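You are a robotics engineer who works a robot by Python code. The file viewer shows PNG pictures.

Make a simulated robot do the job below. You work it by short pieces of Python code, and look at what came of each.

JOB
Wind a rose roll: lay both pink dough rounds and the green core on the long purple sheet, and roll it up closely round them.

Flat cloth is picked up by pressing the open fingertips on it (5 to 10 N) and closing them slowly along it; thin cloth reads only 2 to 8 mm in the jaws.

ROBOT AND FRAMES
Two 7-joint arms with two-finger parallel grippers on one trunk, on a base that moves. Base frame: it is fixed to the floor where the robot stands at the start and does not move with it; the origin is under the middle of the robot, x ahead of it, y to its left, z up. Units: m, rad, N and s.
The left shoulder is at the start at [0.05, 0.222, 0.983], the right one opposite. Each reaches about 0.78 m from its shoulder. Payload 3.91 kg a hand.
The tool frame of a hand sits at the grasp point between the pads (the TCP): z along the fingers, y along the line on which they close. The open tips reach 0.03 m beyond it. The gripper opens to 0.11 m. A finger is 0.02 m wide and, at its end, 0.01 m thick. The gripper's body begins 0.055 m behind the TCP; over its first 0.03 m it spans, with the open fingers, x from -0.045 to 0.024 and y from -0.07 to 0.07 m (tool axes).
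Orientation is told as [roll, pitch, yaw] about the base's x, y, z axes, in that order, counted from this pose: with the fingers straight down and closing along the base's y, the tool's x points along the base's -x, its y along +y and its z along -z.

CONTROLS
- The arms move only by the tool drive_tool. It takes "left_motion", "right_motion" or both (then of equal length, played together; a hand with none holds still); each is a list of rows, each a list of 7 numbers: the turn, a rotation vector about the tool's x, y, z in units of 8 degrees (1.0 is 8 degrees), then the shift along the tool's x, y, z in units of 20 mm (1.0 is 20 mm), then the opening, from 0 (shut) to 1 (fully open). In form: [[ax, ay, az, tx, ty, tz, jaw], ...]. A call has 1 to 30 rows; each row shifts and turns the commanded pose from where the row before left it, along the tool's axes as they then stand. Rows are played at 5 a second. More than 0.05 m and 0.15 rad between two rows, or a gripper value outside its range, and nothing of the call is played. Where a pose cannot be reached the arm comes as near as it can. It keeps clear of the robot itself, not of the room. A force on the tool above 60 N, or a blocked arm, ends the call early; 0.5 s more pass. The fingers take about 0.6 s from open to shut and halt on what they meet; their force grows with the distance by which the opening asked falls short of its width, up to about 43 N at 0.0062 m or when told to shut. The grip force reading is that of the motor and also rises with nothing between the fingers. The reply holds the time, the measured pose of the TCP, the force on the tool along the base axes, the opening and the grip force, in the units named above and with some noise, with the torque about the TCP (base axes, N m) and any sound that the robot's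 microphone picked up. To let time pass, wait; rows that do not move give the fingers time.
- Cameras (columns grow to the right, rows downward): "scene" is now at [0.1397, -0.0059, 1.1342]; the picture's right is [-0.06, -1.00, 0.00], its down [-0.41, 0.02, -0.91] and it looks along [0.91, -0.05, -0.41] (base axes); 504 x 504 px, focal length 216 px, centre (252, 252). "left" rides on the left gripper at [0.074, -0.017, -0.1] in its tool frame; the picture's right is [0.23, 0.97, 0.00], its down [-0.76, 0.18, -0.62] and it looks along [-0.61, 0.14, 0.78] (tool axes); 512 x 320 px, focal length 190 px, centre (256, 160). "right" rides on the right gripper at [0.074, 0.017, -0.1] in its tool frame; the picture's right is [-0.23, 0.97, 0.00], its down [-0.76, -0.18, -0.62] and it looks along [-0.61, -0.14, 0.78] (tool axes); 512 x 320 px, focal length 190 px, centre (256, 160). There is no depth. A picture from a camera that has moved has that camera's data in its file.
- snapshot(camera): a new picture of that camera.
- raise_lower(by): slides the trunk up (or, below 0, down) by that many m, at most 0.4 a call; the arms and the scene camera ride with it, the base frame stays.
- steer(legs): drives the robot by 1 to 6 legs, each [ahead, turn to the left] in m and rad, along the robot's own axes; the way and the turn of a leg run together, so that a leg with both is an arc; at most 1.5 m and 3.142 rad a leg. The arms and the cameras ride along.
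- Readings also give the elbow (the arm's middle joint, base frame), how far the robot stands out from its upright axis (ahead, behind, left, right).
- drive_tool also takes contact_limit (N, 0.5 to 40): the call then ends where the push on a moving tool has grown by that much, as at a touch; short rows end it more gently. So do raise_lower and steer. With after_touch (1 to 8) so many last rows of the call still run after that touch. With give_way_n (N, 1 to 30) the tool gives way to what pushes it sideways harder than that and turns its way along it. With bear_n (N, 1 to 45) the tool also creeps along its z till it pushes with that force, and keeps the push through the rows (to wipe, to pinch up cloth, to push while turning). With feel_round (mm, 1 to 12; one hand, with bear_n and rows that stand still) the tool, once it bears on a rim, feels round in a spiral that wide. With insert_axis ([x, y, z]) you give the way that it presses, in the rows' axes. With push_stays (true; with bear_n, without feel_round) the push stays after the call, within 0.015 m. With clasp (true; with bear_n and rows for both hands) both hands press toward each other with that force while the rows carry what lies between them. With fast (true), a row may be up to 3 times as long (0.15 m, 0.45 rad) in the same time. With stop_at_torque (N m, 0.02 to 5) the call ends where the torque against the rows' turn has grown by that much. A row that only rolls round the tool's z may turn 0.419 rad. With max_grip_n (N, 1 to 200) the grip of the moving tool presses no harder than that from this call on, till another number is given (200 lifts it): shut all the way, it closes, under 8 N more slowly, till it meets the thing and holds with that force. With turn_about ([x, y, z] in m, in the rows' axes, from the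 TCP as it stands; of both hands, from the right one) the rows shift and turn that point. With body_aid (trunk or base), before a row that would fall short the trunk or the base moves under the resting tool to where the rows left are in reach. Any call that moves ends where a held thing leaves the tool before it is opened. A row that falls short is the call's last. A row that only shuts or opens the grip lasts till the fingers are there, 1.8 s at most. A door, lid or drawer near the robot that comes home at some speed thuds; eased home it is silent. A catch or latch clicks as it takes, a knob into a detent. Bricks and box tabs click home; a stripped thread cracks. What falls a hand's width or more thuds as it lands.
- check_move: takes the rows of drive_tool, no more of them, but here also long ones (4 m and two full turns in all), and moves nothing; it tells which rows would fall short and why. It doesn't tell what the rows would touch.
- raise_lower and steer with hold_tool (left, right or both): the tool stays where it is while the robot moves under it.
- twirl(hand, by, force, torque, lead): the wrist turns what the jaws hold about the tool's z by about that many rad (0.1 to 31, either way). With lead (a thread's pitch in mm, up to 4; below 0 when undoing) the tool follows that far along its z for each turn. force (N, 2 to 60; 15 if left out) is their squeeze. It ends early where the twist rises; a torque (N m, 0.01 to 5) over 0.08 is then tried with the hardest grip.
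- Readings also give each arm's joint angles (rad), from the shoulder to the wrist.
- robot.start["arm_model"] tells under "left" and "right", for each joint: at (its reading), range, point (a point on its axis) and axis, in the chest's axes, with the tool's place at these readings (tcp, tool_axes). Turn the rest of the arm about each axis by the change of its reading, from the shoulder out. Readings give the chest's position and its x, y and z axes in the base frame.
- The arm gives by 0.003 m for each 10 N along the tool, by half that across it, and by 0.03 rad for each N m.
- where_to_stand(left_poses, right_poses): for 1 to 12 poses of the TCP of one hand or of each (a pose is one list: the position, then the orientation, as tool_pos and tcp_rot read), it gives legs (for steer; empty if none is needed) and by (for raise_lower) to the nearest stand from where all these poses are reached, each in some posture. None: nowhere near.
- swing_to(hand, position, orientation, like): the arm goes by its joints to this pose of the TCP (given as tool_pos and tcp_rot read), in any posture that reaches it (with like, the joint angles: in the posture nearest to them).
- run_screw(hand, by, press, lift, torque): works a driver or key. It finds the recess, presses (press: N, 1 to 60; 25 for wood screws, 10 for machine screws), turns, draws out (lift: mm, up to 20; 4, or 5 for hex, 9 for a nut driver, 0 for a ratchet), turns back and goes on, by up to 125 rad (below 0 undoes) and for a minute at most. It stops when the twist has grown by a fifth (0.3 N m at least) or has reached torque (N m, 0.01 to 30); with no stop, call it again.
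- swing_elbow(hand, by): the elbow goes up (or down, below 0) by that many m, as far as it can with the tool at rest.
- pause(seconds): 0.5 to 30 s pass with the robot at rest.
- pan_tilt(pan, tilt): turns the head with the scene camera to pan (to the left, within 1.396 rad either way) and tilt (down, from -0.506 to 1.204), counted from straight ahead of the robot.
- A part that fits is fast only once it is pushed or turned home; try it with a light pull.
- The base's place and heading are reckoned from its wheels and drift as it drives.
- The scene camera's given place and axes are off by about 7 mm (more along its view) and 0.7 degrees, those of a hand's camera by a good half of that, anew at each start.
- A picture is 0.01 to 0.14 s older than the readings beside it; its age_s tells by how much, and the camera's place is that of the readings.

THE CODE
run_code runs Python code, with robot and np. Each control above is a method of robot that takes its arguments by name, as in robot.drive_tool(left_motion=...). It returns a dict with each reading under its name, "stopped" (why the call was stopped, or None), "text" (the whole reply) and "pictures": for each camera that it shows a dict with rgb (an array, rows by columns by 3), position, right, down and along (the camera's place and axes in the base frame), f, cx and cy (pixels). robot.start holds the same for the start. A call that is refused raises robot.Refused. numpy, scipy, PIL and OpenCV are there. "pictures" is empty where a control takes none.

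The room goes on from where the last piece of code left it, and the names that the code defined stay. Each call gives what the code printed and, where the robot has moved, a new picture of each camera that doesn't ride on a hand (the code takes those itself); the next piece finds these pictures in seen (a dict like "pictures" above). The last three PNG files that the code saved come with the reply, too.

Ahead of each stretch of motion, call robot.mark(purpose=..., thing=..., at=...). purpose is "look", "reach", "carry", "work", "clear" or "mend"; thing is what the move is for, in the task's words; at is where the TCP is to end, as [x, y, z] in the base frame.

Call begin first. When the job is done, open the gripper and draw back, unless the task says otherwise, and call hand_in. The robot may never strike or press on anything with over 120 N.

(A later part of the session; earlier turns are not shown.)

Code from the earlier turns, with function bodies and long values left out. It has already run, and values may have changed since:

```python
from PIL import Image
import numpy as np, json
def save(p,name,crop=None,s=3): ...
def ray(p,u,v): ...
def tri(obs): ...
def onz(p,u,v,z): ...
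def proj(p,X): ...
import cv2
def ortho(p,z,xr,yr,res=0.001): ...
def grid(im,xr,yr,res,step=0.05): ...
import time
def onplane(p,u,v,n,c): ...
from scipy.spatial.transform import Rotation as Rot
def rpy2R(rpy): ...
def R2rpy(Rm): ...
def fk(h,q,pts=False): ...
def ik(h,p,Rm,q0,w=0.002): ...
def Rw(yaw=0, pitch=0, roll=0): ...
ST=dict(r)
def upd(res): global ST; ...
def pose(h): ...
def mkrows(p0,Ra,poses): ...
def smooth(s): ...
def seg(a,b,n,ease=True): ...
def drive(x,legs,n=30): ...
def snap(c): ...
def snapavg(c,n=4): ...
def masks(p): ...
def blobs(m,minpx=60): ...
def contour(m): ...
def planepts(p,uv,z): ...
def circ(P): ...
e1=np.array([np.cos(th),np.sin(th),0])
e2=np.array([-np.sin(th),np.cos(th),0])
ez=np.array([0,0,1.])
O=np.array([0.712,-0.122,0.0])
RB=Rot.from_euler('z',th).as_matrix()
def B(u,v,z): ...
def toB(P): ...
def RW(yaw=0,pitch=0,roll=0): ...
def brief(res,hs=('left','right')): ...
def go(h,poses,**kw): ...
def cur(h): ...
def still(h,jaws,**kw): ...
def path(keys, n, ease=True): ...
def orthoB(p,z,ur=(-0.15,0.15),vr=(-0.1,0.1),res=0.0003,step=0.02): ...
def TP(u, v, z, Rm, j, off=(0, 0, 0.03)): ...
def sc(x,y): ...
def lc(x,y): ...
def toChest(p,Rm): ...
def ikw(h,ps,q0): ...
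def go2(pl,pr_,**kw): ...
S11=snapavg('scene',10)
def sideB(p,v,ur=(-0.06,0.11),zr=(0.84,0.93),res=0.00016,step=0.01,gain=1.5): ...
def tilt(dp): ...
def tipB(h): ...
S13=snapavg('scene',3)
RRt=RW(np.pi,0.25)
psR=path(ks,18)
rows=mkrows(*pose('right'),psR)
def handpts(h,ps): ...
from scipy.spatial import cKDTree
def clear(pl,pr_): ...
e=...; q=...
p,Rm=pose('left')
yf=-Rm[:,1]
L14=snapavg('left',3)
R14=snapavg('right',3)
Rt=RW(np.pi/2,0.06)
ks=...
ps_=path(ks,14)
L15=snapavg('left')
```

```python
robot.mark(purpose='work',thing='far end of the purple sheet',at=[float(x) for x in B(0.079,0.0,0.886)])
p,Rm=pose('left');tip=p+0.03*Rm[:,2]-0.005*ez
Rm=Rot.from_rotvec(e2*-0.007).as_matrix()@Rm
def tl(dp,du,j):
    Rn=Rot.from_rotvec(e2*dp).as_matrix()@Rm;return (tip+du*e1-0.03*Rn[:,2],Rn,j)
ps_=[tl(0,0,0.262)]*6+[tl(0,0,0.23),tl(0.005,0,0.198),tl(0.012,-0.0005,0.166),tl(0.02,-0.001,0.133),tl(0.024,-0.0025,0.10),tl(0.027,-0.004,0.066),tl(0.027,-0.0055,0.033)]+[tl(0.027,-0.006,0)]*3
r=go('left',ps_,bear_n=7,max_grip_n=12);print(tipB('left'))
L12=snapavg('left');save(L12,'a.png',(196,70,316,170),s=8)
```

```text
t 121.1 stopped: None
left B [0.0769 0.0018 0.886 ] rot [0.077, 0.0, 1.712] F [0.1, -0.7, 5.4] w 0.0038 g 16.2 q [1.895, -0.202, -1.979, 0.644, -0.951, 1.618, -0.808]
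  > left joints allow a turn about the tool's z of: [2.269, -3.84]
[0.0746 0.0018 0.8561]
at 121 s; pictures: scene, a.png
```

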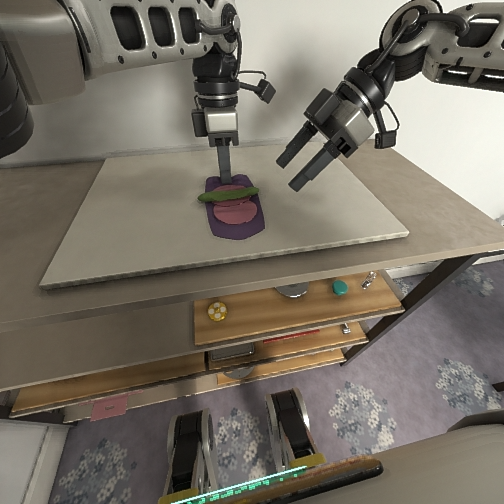

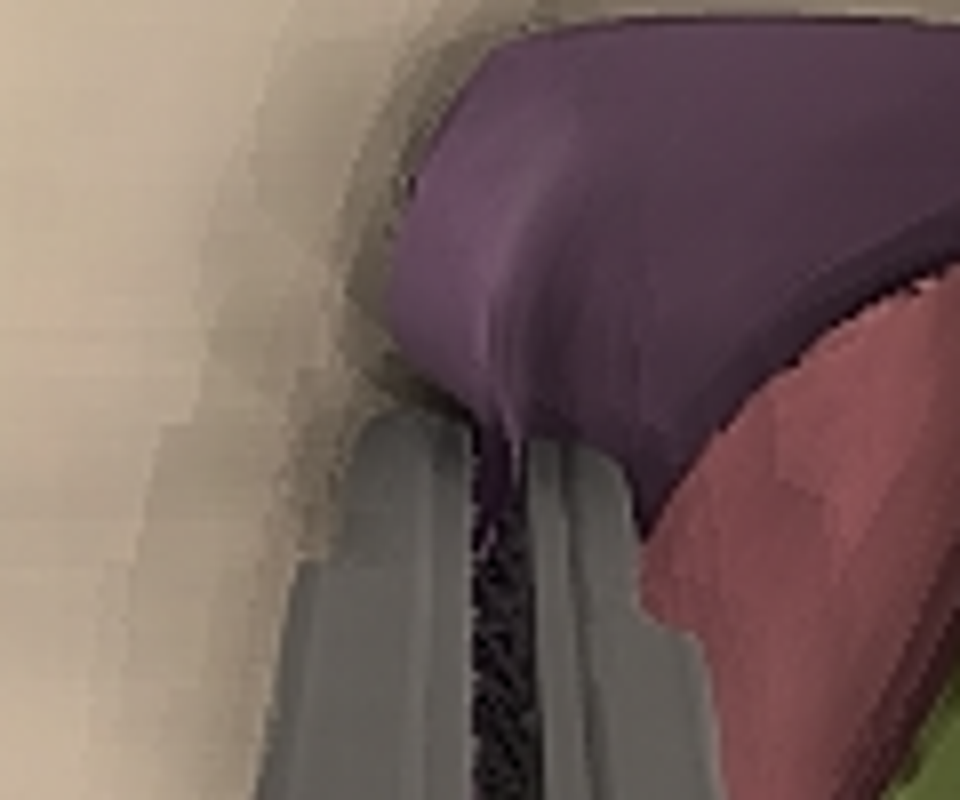

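```python
robot.mark(purpose='work',thing='purple sheet',at=[float(x) for x in B(-0.035,0.0,0.899)])
dz=0.004
ks=[cur('left'),TP(0.071,0.001,0.872+dz,RW(np.pi/2,0.08),0),TP(0.058,0.0,0.891+dz,RW(np.pi/2,0.03),0),TP(0.041,0,0.902+dz,RW(np.pi/2,-0.12),0),TP(0.020,0,0.903+dz,RW(np.pi/2,-0.38),0),TP(0.006,0,0.897+dz,RW(np.pi/2,-0.6),0),TP(-0.005,0,0.888+dz,RW(np.pi/2,-0.8),0),TP(-0.011,0,0.880+dz,RW(np.pi/2,-0.9),0)]
r=go('left',path(ks,18));print(tipB('left'))
L13=snapavg('left',3);save(L13,'a.png',(156,20,376,190),s=5)
R13=snapavg('right',3);Image.fromarray(sideB(R13,-0.045,(-0.06,0.09),(0.84,0.94),0.00015)).save('b.png')
```

```text
t 124.9 stopped: None
left B [-0.0337 -0.0009  0.9004] rot [-0.893, 0.002, 1.707] F [-0.2, 0.3, -1.0] w 0.0033 g 15.1 q [2.539, -0.147, -2.157, 2.019, -1.791, 0.991, 0.632]
  > left joints allow a turn about the tool's z of: [2.793, -2.967]
[-0.0103 -0.0011  0.8816]
at 125 s; pictures: scene, a.png, b.png
```

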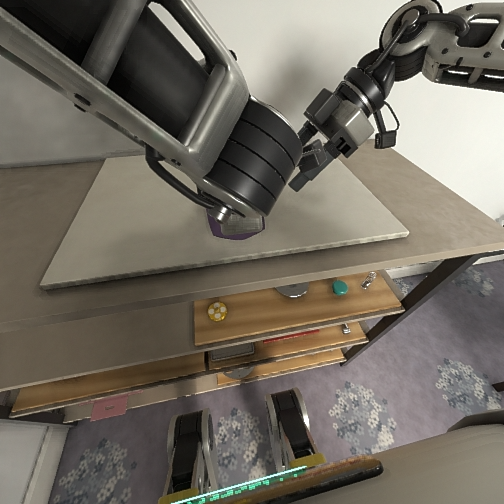

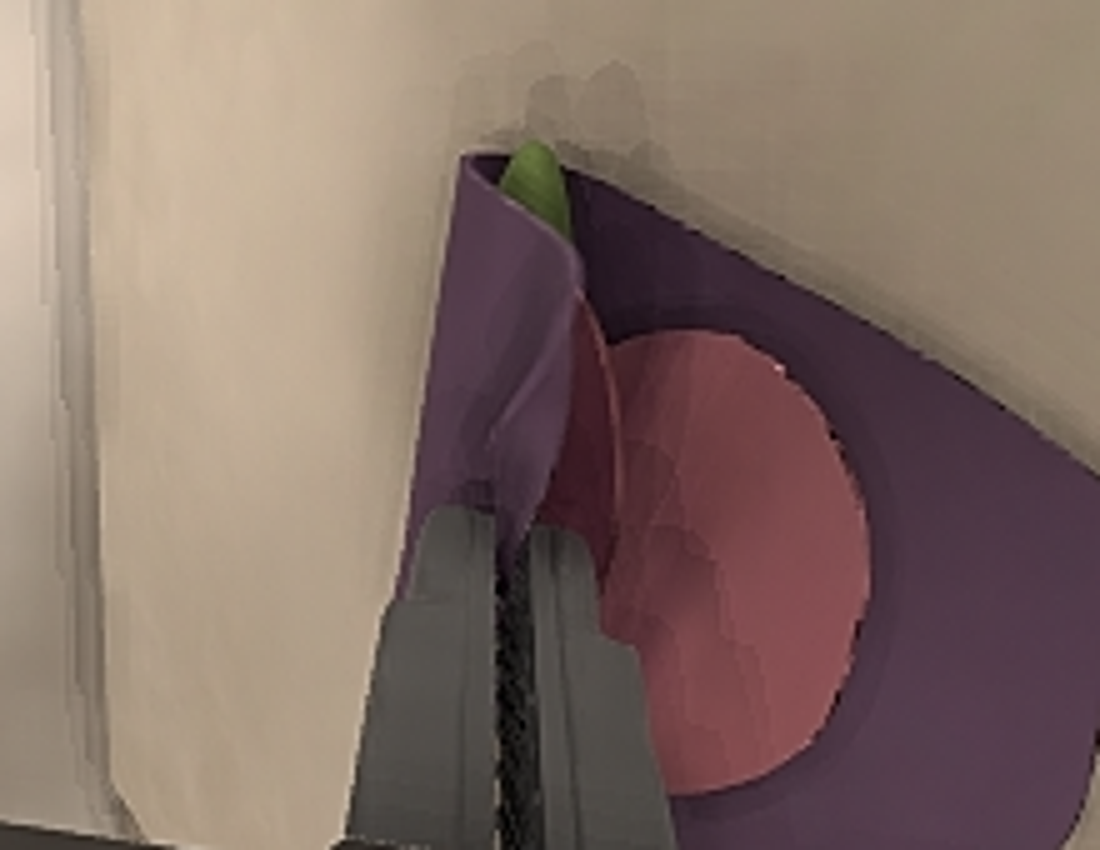

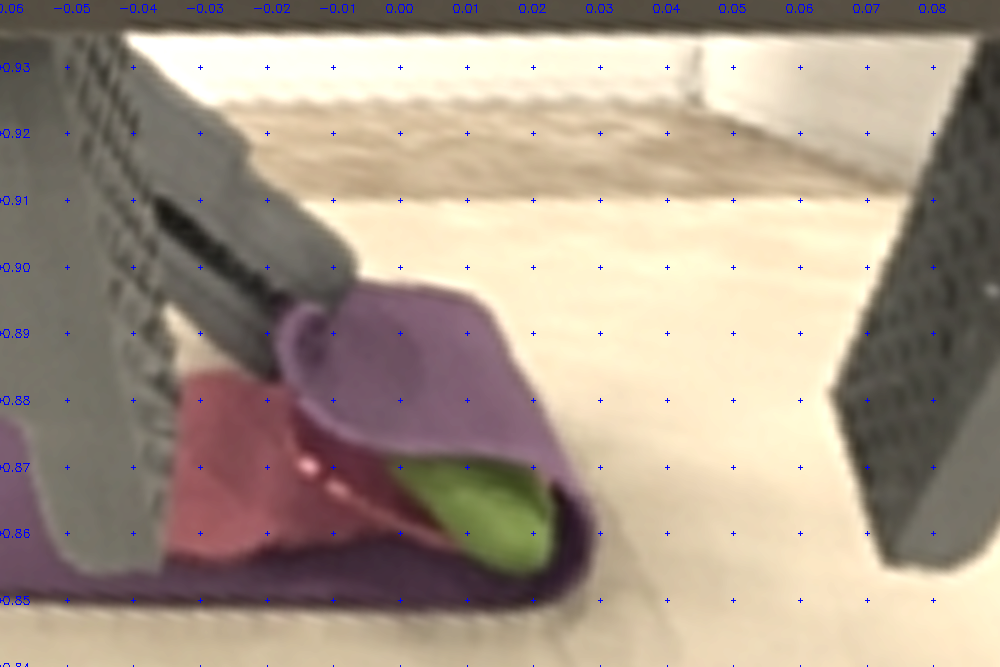

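```python
RRt=RW(np.pi,0.22);jr=0.545
ks=[cur('right'),TP(0.035,-0.07,0.905,RW(np.pi/2+0.55,0.15,0.42),0.6),TP(0.036,-0.02,0.908,RW(np.pi-0.3,0.24,0.1),0.55),TP(0.014,0.002,0.897,RRt,jr),TP(0.008,0.002,0.886,RRt,jr)]
psR=path(ks,18)
print(robot.check_move(right_motion=mkrows(*pose('right'),psR))['text'],[clear(cur('left'),k)[0] for k in psR[::2]+[psR[-1]]])
robot.mark(purpose='reach',thing='purple sheet over the core',at=[float(x) for x in B(0.012,0.002,0.905)])
r=go('right',psR);print(tipB('right'),tipB('left'))
L16=snapavg('left',3);save(L16,'a.png',(156,20,376,190),s=5)
R16=snapavg('right',3);save(R16,'b.png',(146,40,366,200),s=5)
Image.fromarray(orthoB(R16,0.868,(-0.05,0.06),(-0.08,0.08),0.00015,0.01)).save('c.png')
```

```text
every row is in reach [0.0468, 0.0492, 0.0547, 0.0613, 0.0593, 0.0505, 0.0441, 0.0317, 0.0195, 0.017]
t 129.0 stopped: None
right B [0.015  0.0019 0.9155] rot [-0.002, -0.211, -3.003] F [-0.7, -0.1, -0.2] w 0.0602 g 0.0 q [1.963, 0.223, -1.801, 1.227, -0.99, 1.695, 0.984]
  > right joints allow a turn about the tool's z of: [2.269, -4.014]
[0.0087 0.002  0.8862] [-0.0106 -0.0011  0.8817]
at 129 s; pictures: scene, a.png, b.png, c.png
```

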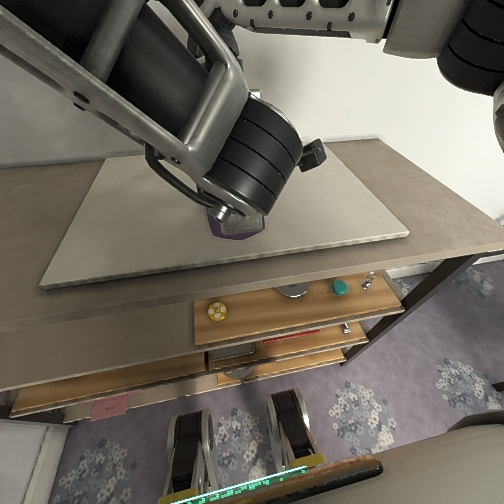

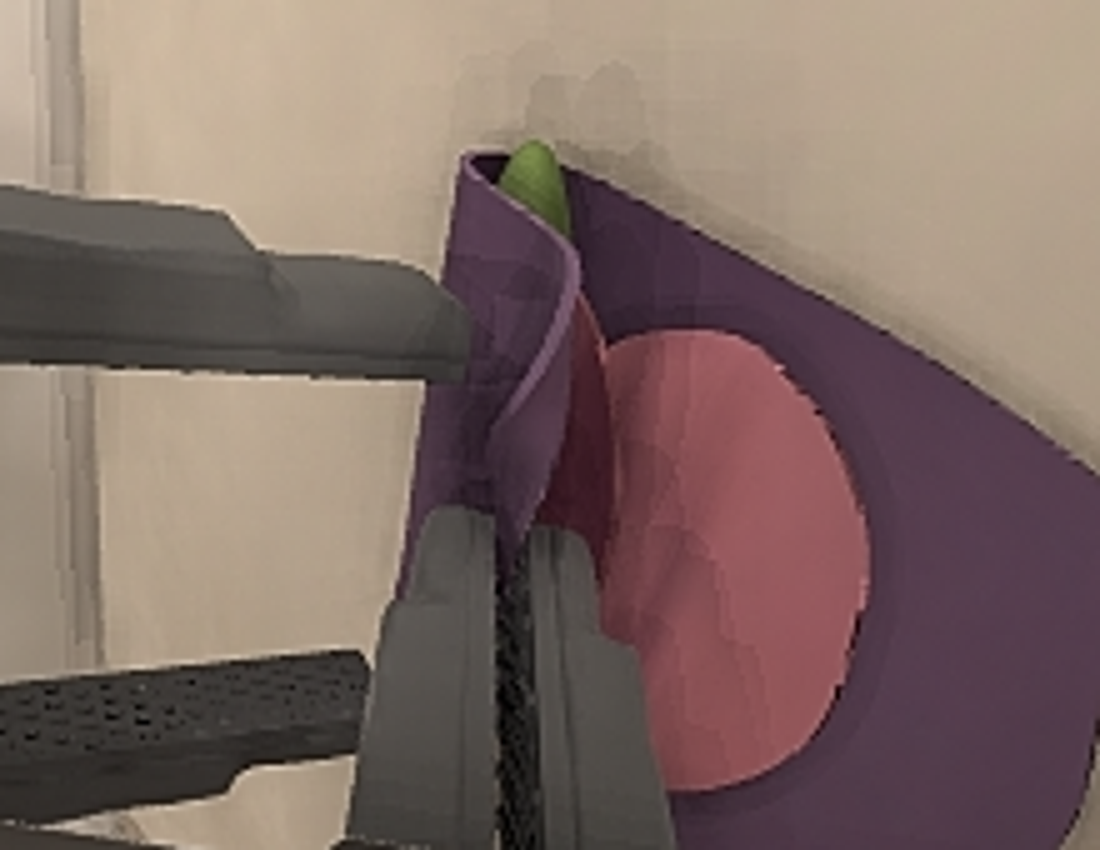

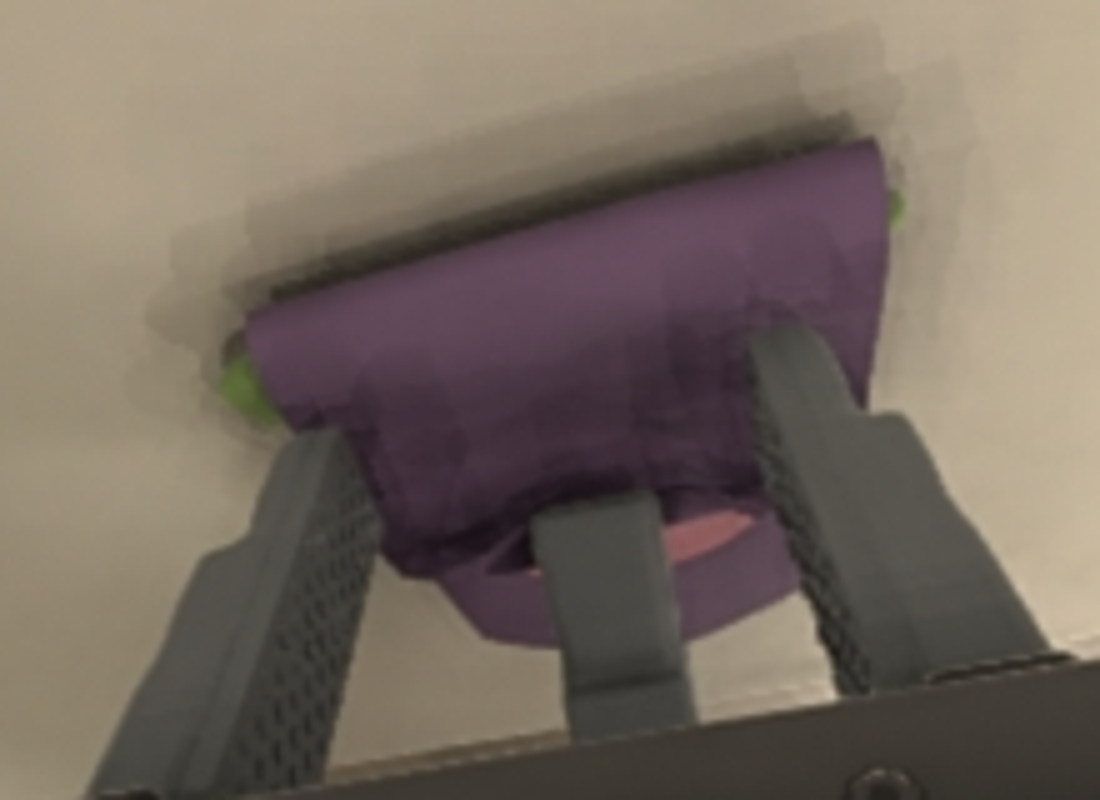

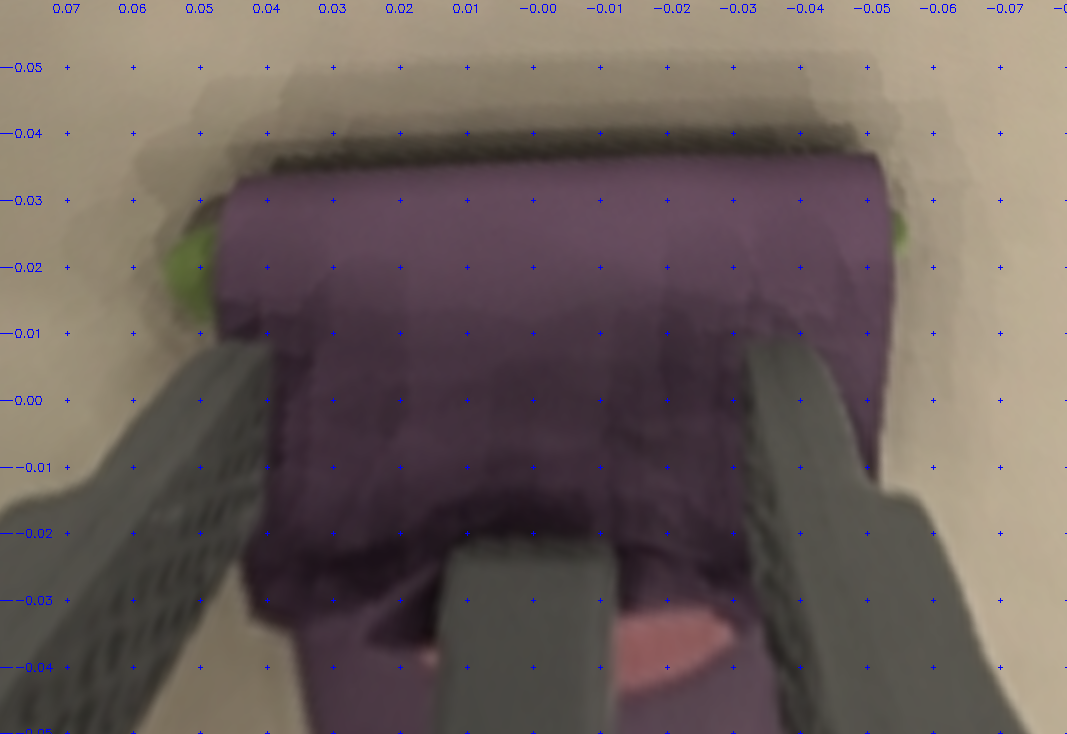

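```python
robot.mark(purpose='work',thing='purple sheet over the core',at=[float(x) for x in B(0.009,0.002,0.905)])
RRt=RW(np.pi+0.04,0.22)
k=TP(0.003,0.001,0.8762,RRt,jr)
r=go('right',seg(cur('right'),k,5)+[k]*4);print(tipB('right'),r['right_wrist_torque'])
L17=snapavg('left',3);save(L17,'a.png',(196,30,336,160),s=7.5)
R17=snapavg('right',3);save(R17,'b.png',(146,40,366,200),s=5)
```

```text
t 130.9 stopped: None
right B [0.0077 0.002  0.9041] rot [-0.013, -0.225, -2.954] F [0.1, 0.0, -1.2] w 0.0602 g 0.1 q [1.944, 0.237, -1.798, 1.258, -0.995, 1.681, 0.955]
  > right joints allow a turn about the tool's z of: [2.443, -4.014]
[0.001  0.0021 0.8749] [0.0, 0.01, 0.02]
at 131 s; pictures: scene, a.png, b.png
```

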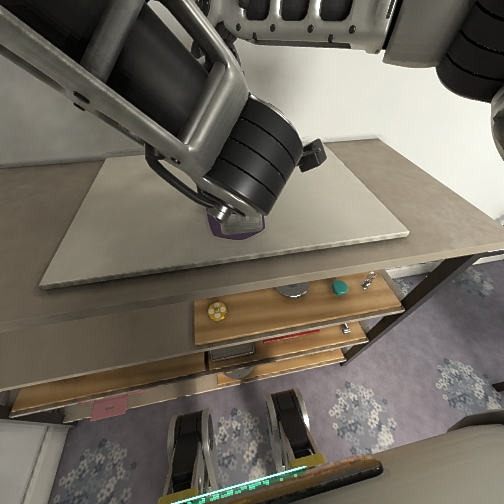

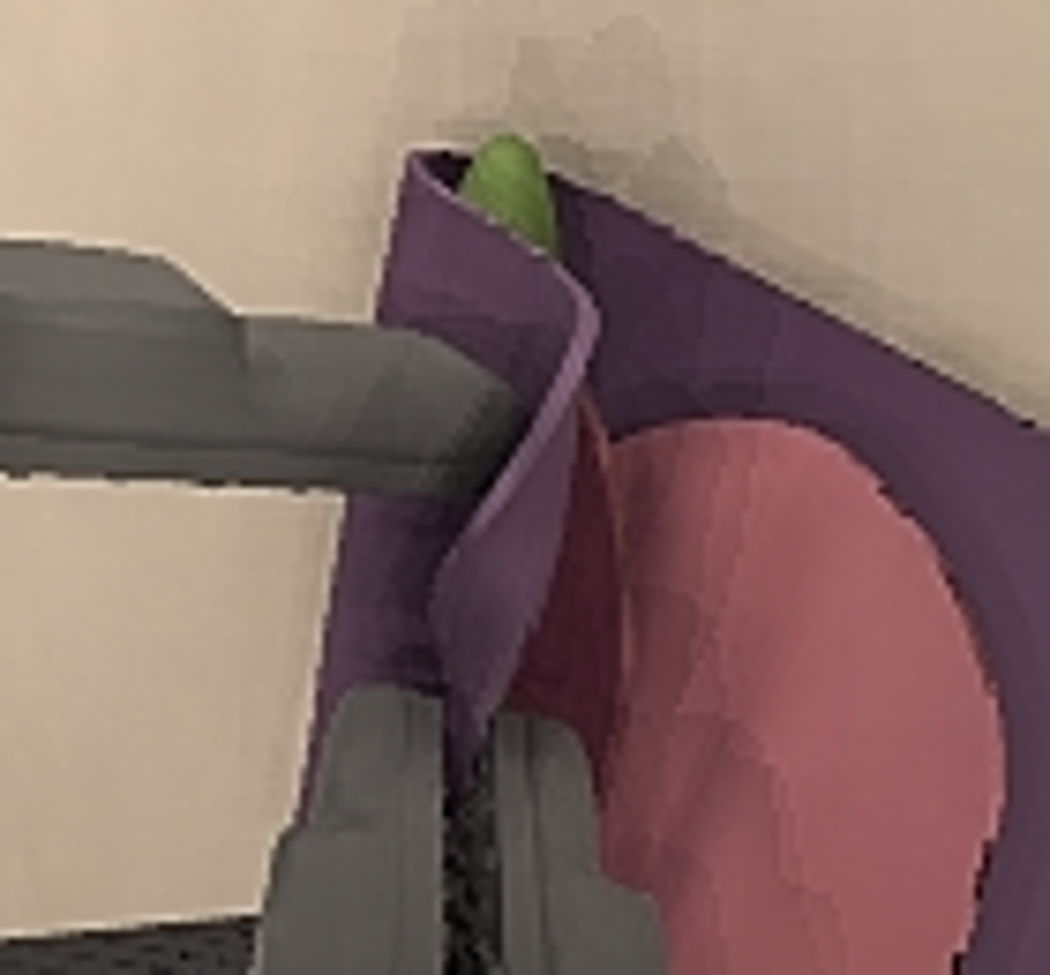

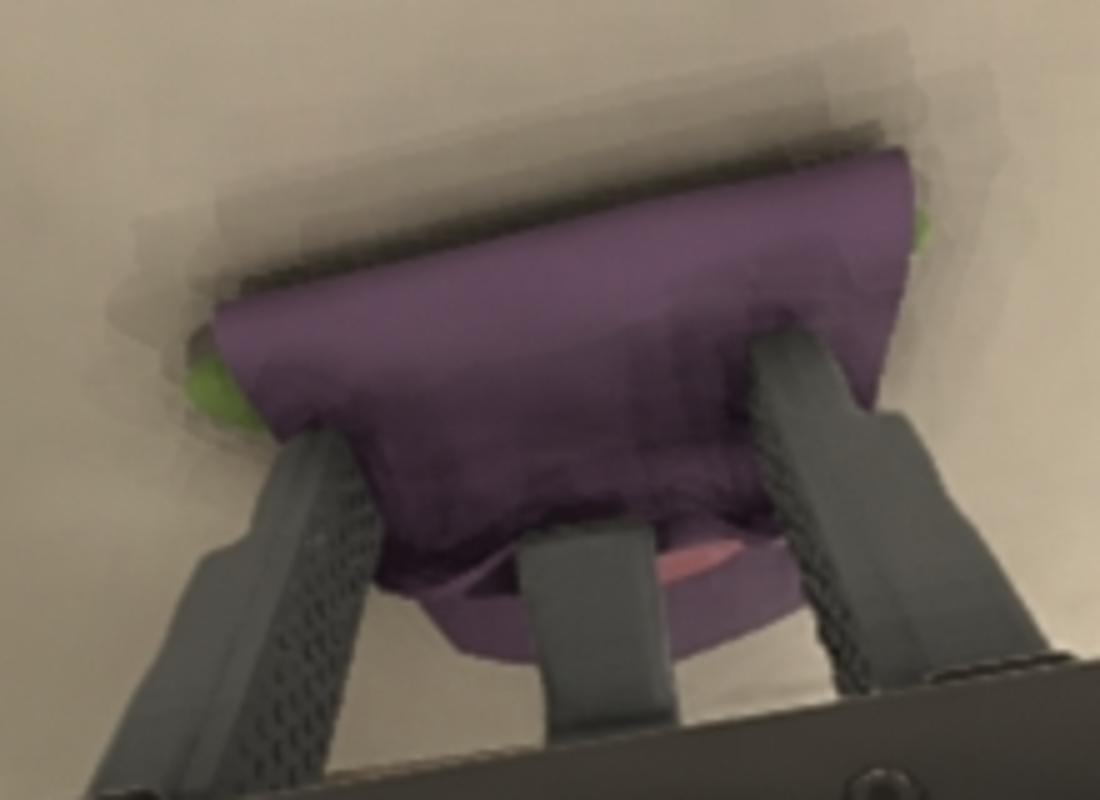

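```python
cl=cur('left');cr=cur('right')
pl_=[(cl[0],cl[1],0.06),(cl[0],cl[1],0.125)]+[(cl[0],cl[1],0.125)]*10
pr_=[cr]*3+path([cr,TP(0.0065,0.0015,0.8752,RW(np.pi+0.03,0.22),jr),TP(0.0124,0.001,0.875,RW(np.pi+0.02,0.22),jr),TP(0.021,0.001,0.874,RW(np.pi,0.22),jr)],7)
pr_+=[pr_[-1]]*2
robot.mark(purpose='work',thing='purple sheet over the core',at=[float(x) for x in B(0.046,0.001,0.902)])
r=go2(pl_,pr_);print(tipB('right'),tipB('left'))
L18=snapavg('left',3);save(L18,'a.png',(196,30,336,160),s=7.5)
R18=snapavg('right',3);save(R18,'b.png',(146,40,366,200),s=5)
```

```text
t 133.7 stopped: None
left B [-0.0341 -0.0008  0.9005] rot [-0.892, 0.003, 1.707] F [0.0, 0.3, 0.2] w 0.0142 g 0.2 q [2.541, -0.145, -2.155, 2.019, -1.787, 0.993, 0.627]
right B [0.0286 0.0012 0.905 ] rot [0.007, -0.222, -2.994] F [0.0, 0.4, -0.4] w 0.0602 g 0.1 q [1.93, 0.188, -1.812, 1.14, -1.009, 1.71, 0.927]
  > left joints allow a turn about the tool's z of: [2.793, -2.967]
  > right joints allow a turn about the tool's z of: [2.443, -4.014]
[0.022  0.001  0.8757] [-0.0107 -0.001   0.8817]
at 134 s; pictures: scene, a.png, b.png
```

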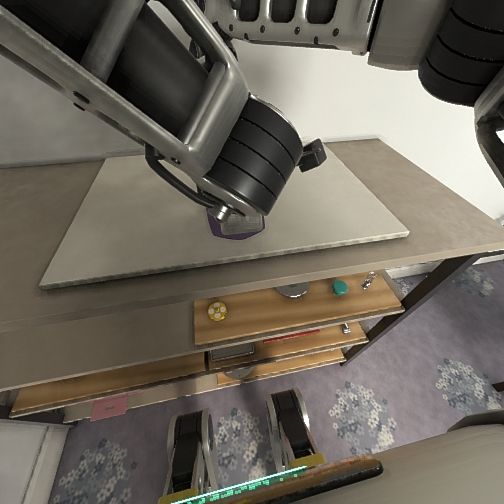

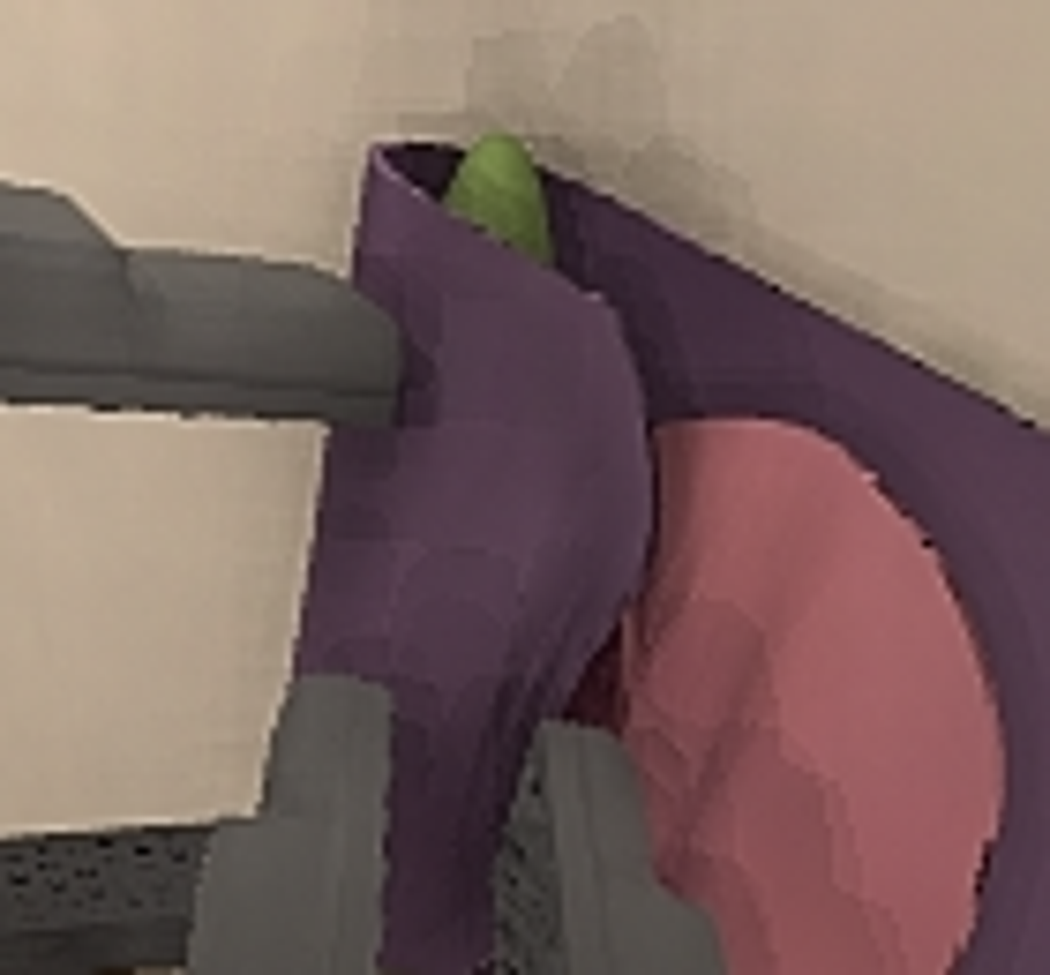

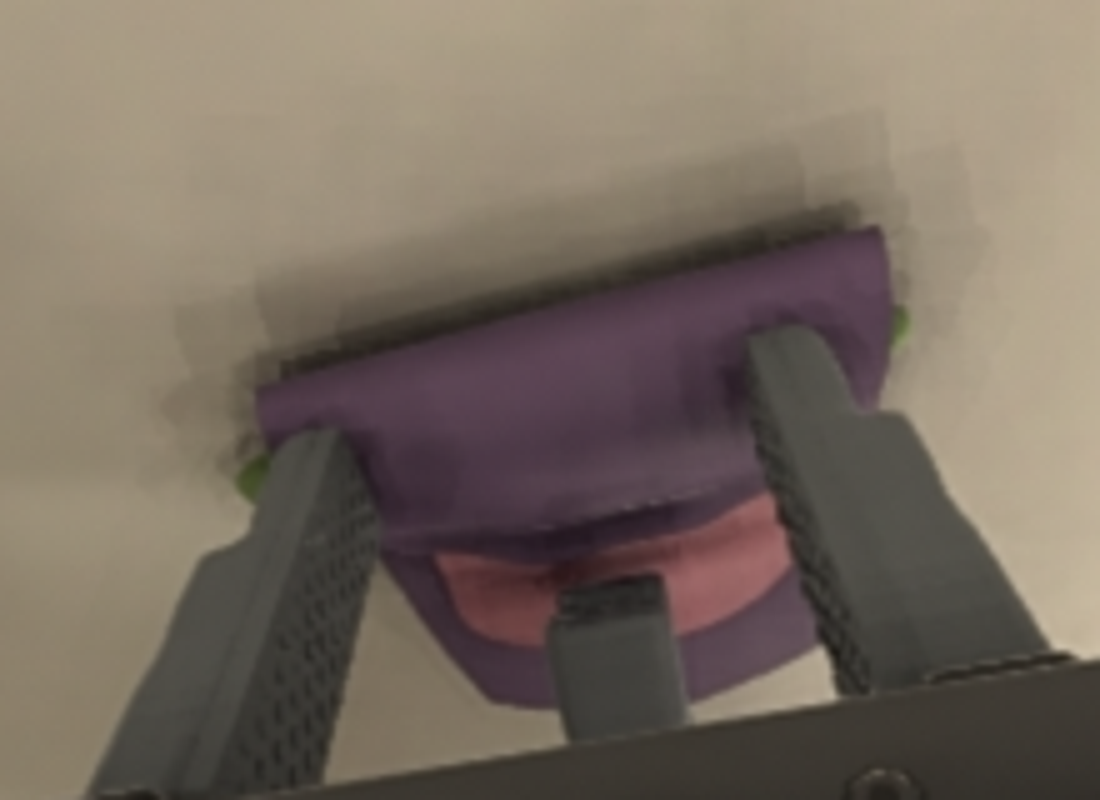

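```python
def gmask(p):
    a=np.asarray(p['rgb']).astype(float);return ((a[...,1]>1.02*a[...,0])&(a[...,1]>1.3*a[...,2])).astype(np.float32)
def hull(pics,v,ur=(-0.015,0.035),zr=(0.85,0.89),res=0.00015):
    us=np.arange(ur[0],ur[1],res);zs=np.arange(zr[1],zr[0],-res);Z,U=np.meshgrid(zs,us,indexing='ij')
    P=O+U[...,None]*e1+v*e2+Z[...,None]*ez;ch=[]
    for p in pics:
        uv=proj(p,P).astype(np.float32)-0.5;ch.append(cv2.remap(gmask(p),uv[...,0],uv[...,1],cv2.INTER_LINEAR)>0.5)
    im=(np.stack(ch,-1)*200).astype(np.uint8)
    for z in np.arange(0.85,0.89,0.005):
        for u in np.arange(-0.01,0.035,0.005): cv2.drawMarker(im,(int((u-ur[0])/res),int((zr[1]-z)/res)),(255,255,0),cv2.MARKER_CROSS,4,1)
        cv2.putText(im,f'{z:.3f}',(0,int((zr[1]-z)/res)),0,0.35,(255,255,255),1)
    for u in (0,0.01,0.02,0.03): cv2.putText(im,f'{u:.2f}',(int((u-ur[0])/res)-12,10),0,0.35,(255,255,255),1)
    cv2.putText(im,f'v={v}',(240,30),0,0.5,(255,255,255),1)
    return im
vs=(-0.045,-0.037,-0.03,-0.015,0.0,0.02,0.032,0.04)
ims=[hull([L14,L15,S11 if False else S13],v) for v in vs]
Image.fromarray(np.vstack([np.hstack(ims[:4]),np.hstack(ims[4:])])).save('a.png')
X,e=tri([(L14,156+570/5,20+143/5),(L15,176+850/4.5,40+173/4.5)]);print(toB(X),e)
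```

```text
[ 0.0203 -0.0533  0.8644] [0.0004, 0.0004]
at 134 s; pictures: a.png
```

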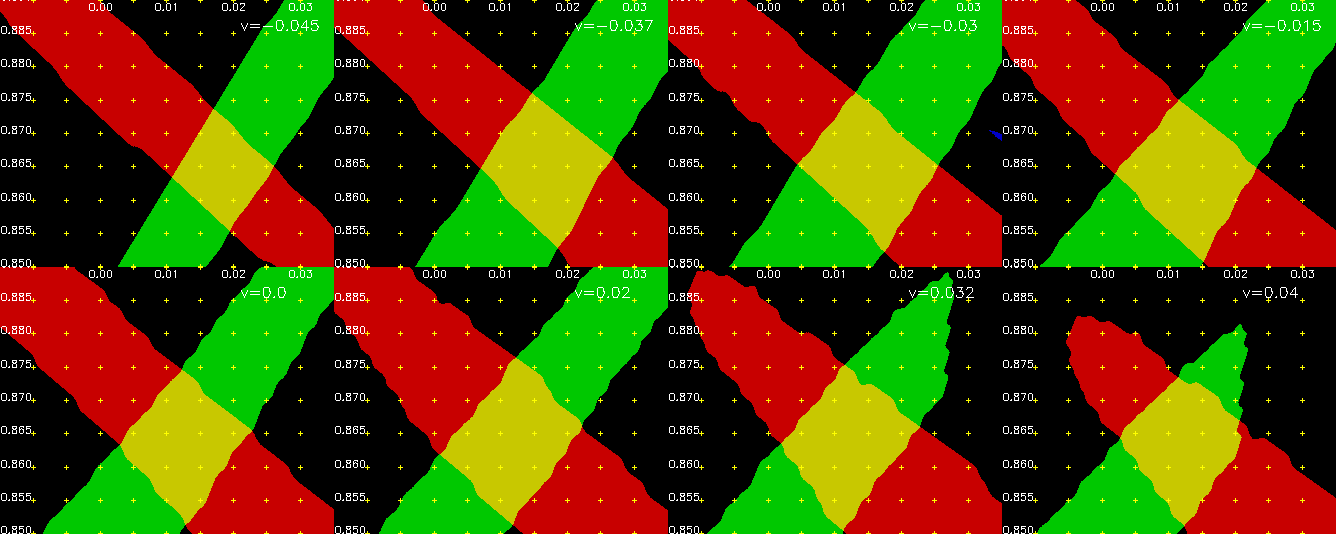

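```python
print('core tip now',toB(onz(L18,196+497/7.5,30+138/7.5,0.8644)))
def LN(u,z,lean,w,v=0.0): return TP(u,v,z,RW(np.pi/2,-lean),w/0.11,off=(0,w/2,0.03))
def RT(u,z,pi_=0.22,yw=0.0,v=0.001,j=None): return TP(u,v,z,RW(np.pi+yw,pi_),jr if j is None else j)
cl=cur('left');cr=cur('right')
pl_=path([cl,LN(-0.027,0.886,0.92,0.02),LN(-0.036,0.897,0.96,0.03)],5);pl_+=[pl_[-1]]*7
pr_=[cr]*2+seg(cr,RT(0.006,0.8757,yw=0.04),5)+seg(RT(0.006,0.8757,yw=0.04),RT(0.006,0.8725,yw=0.04),3)+[RT(0.006,0.8725,yw=0.04)]*2
print([clear(a,b)[0] for a,b in zip(pl_,pr_)])
robot.mark(purpose='mend',thing='purple sheet over the core',at=[float(x) for x in pr_[-1][0]])
r=go2(pl_,pr_);print(tipB('right'),tipB('left'))
L19=snapavg('left',3);save(L19,'a.png',(176,30,326,160),s=7)
R19=snapavg('right',3);save(R19,'b.png',(146,40,366,200),s=5)
```

```text
core tip now [ 0.0209 -0.052   0.8644]
[0.0268, 0.03, 0.0324, 0.0328, 0.0282, 0.0262, 0.0246, 0.0238, 0.0228, 0.0221, 0.0221, 0.0221]
t 136.2 stopped: None
left B [-0.0517  0.0014  0.9264] rot [-0.963, -0.004, 1.714] F [-0.4, -0.4, 0.5] w 0.03 g 0.0 q [2.597, -0.127, -2.086, 2.073, -1.784, 1.08, 0.656]
right B [0.0147 0.0008 0.9013] rot [-0.01, -0.215, -2.964] F [0.4, -0.2, 1.6] w 0.0602 g 0.1 q [1.936, 0.239, -1.801, 1.253, -1.011, 1.672, 0.955]
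  > left joints allow a turn about the tool's z of: [2.269, -2.443]
  > right joints allow a turn about the tool's z of: [2.443, -4.014]
[0.0083 0.0009 0.872 ] [-0.0271  0.0015  0.9093]
at 136 s; pictures: scene, a.png, b.png
```

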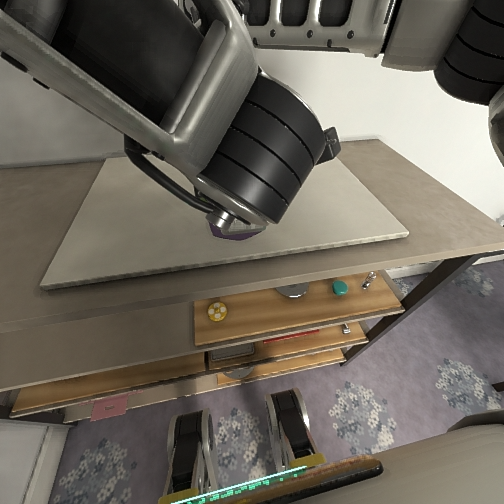

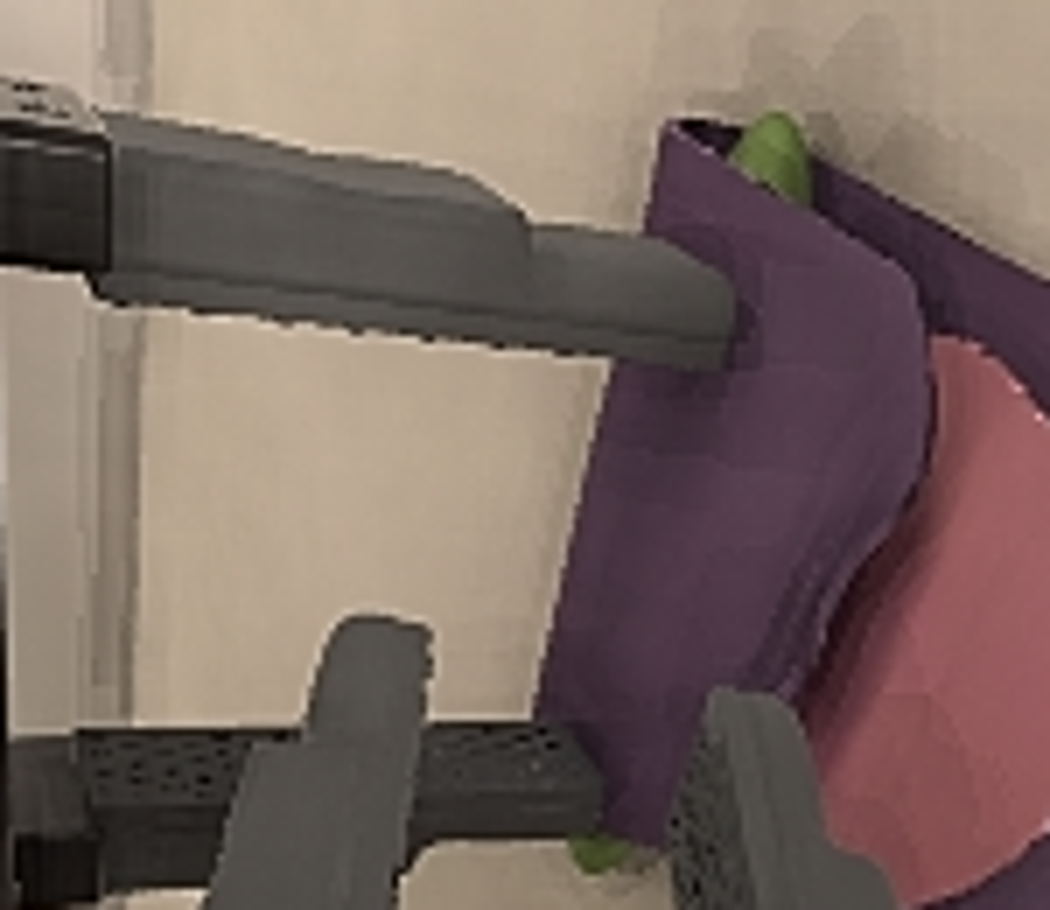

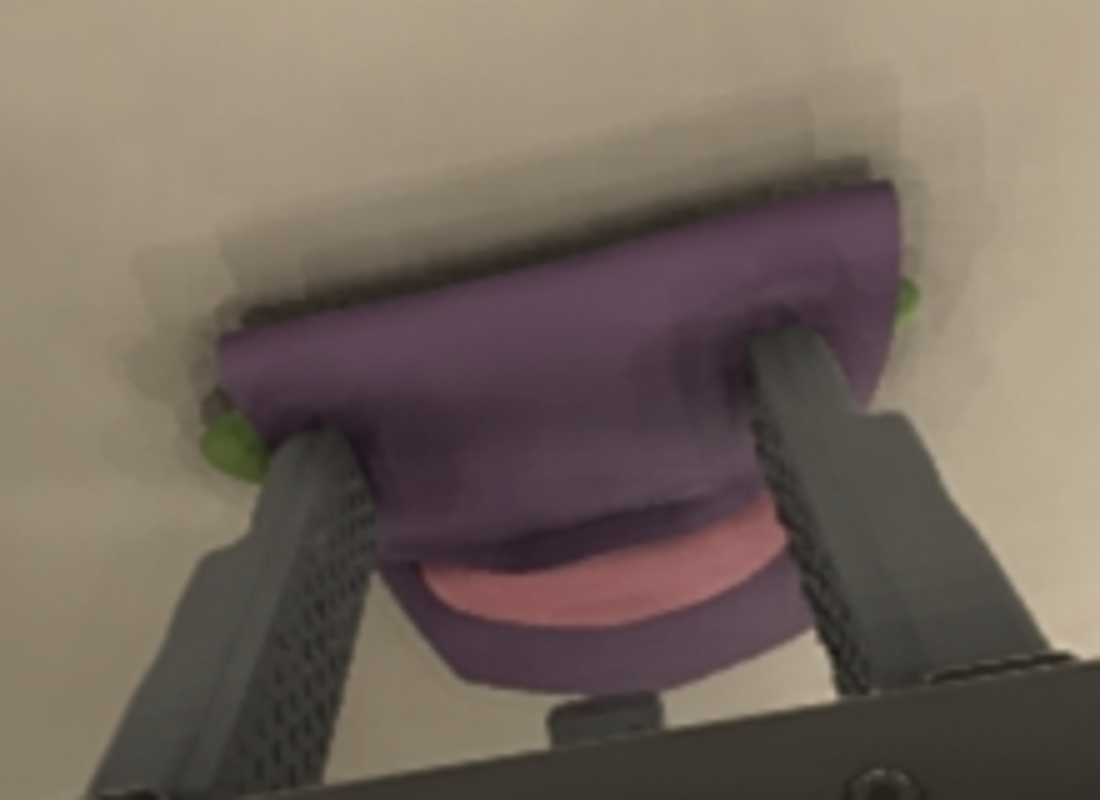

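```python
def coretips(p,z=0.8644):
    m=gmask(p)>0.5;out=[]
    for b in blobs(m,6):
        yy,xx=np.nonzero(b);P=toB(planepts(p,np.c_[xx+.5,yy+.5],z))
        if abs(P[:,0].mean())<0.15 and 0.03<abs(P[:,1].mean())<0.09:
            k=np.argsort(-np.abs(P[:,1]))[:max(3,len(P)//8)];out.append(P[k,:2].mean(0).round(4))
    return out
print('L18',coretips(L18),'R18',coretips(R18));print('L19',coretips(L19),'R19',coretips(R19))
robot.mark(purpose='work',thing='purple sheet over the core',at=[float(x) for x in RT(0.04,0.8695)[0]])
ps_=path([cur('right'),RT(0.014,0.872,yw=0.02),RT(0.025,0.8708,yw=0.0)],7);ps_+=[ps_[-1]]*2
r=go('right',ps_);print(tipB('right'))
L20=snapavg('left',3);save(L20,'a.png',(176,30,326,160),s=7)
R20=snapavg('right',3);save(R20,'b.png',(146,40,366,200),s=5)
print('L20',coretips(L20),'R20',coretips(R20))
```

```text
L18 [array([ 0.019 , -0.0514])] R18 [array([ 0.0245, -0.0544]), array([0.0199, 0.057 ])]
L19 [array([ 0.0101, -0.0529]), array([0.007 , 0.0584])] R19 [array([ 0.0176, -0.0552]), array([0.0127, 0.0565])]
t 138.1 stopped: None
right B [ 0.0305 -0.0003  0.8998] rot [-0.003, -0.224, -2.998] F [-0.3, 0.2, 1.2] w 0.0602 g 0.1 q [1.916, 0.195, -1.81, 1.141, -1.014, 1.7, 0.923]
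  > right joints allow a turn about the tool's z of: [2.443, -4.014]
[ 0.0238 -0.0003  0.8705]
L20 [array([ 0.0165, -0.0533]), array([0.0143, 0.0587])] R20 [array([ 0.0264, -0.0557]), array([0.0202, 0.0567])]
at 138 s; pictures: scene, a.png, b.png
```

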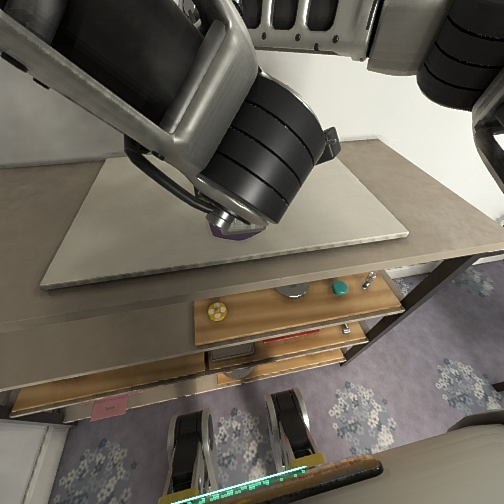

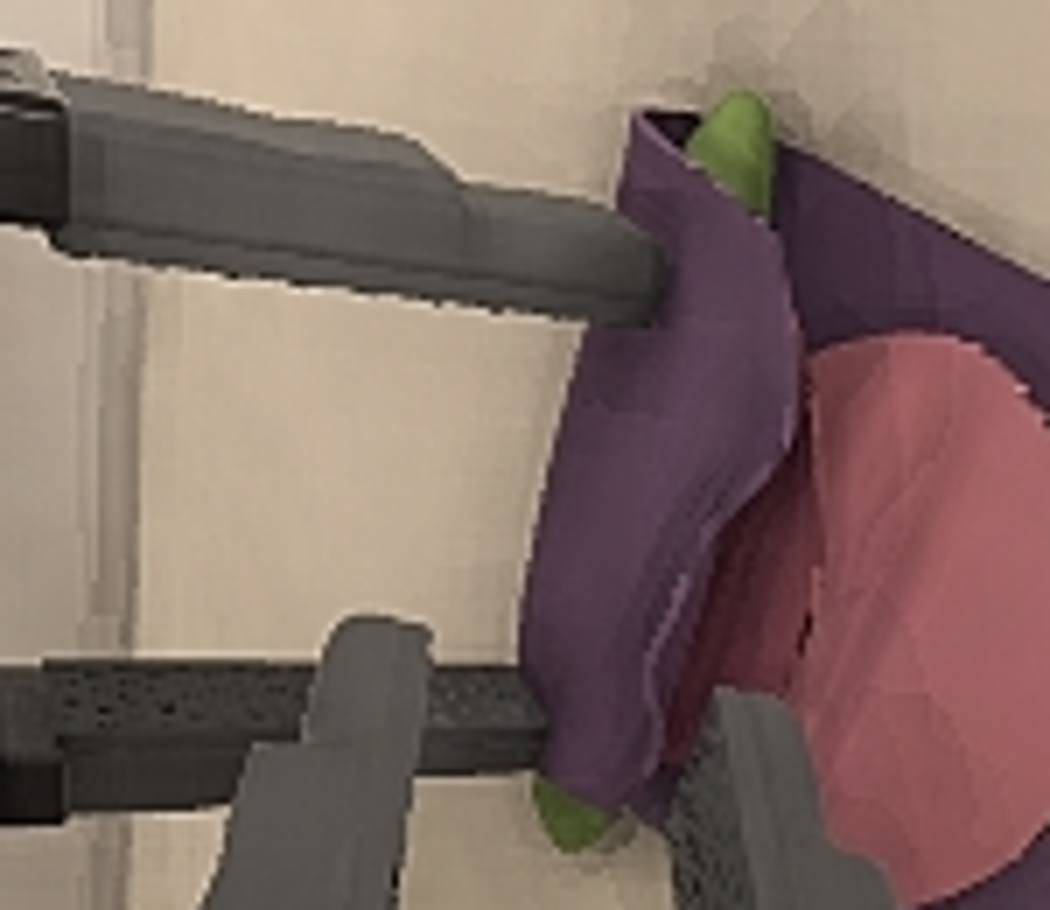

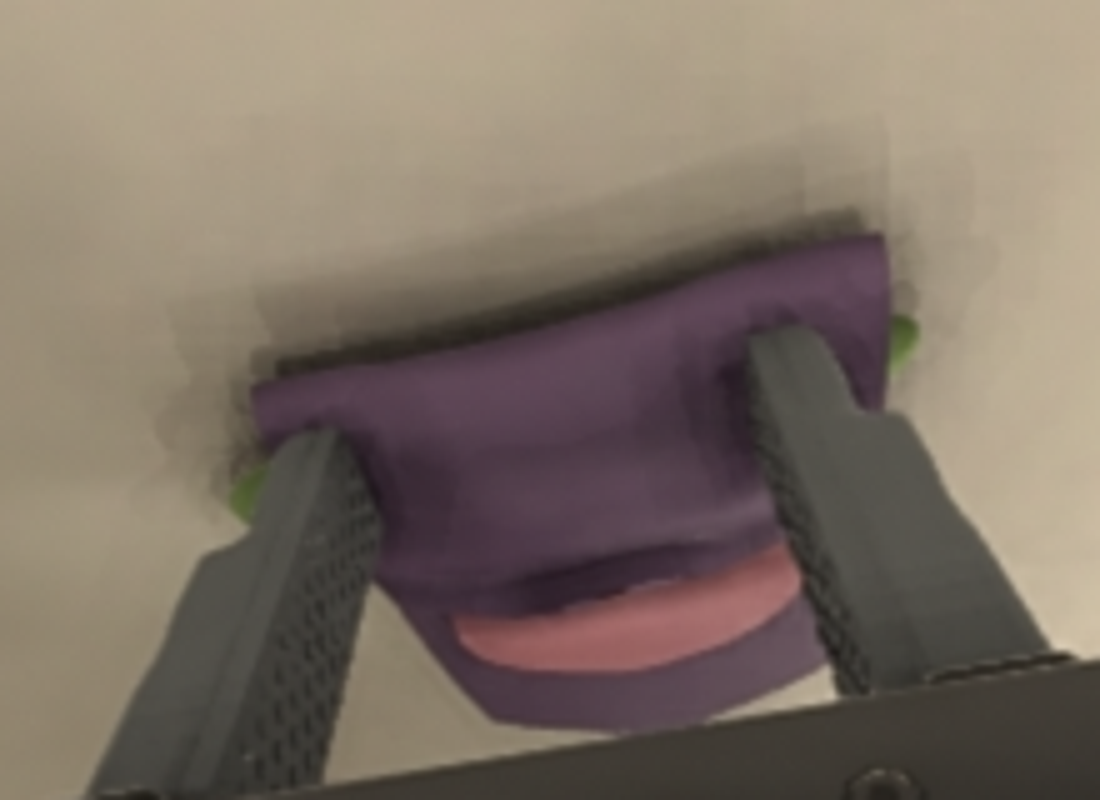

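```python
def overlay(p,crop,s,name,extra=()):
    im=np.array(Image.fromarray(np.asarray(p['rgb']).astype(np.uint8)).crop(crop).resize((int((crop[2]-crop[0])*s),int((crop[3]-crop[1])*s)),Image.BICUBIC))
    im=np.clip(im*1.35,0,255).astype(np.uint8)
    def px(X): return tuple(int(round(a)) for a in (proj(p,X)-crop[:2])*s)
    for h,col in (('left',(255,255,0)),('right',(0,255,255))):
        P,Rm=pose(h);w=ST[h+'_width']
        for sg in (-1,1):
            c=[P+Rm@np.array([x,sg*w/2,z]) for x,z in ((-0.009,0.0),(-0.009,0.03),(0.009,0.03),(0.009,0.0))]
            for a,b in zip(c[:-1],c[1:]): cv2.line(im,px(a),px(b),col,1,cv2.LINE_AA)
    for pts,col in extra:
        for a,b in zip(pts[:-1],pts[1:]): cv2.line(im,px(B(*a)),px(B(*b)),col,1,cv2.LINE_AA)
    Image.fromarray(im).save(name)
L20=snapavg('left',6);R20=snapavg('right',6)
overlay(L20,np.array((206,30,316,165)),8,'a.png');overlay(R20,np.array((180,70,345,200)),7,'b.png')
```

```text
at 138 s; pictures: a.png, b.png
```

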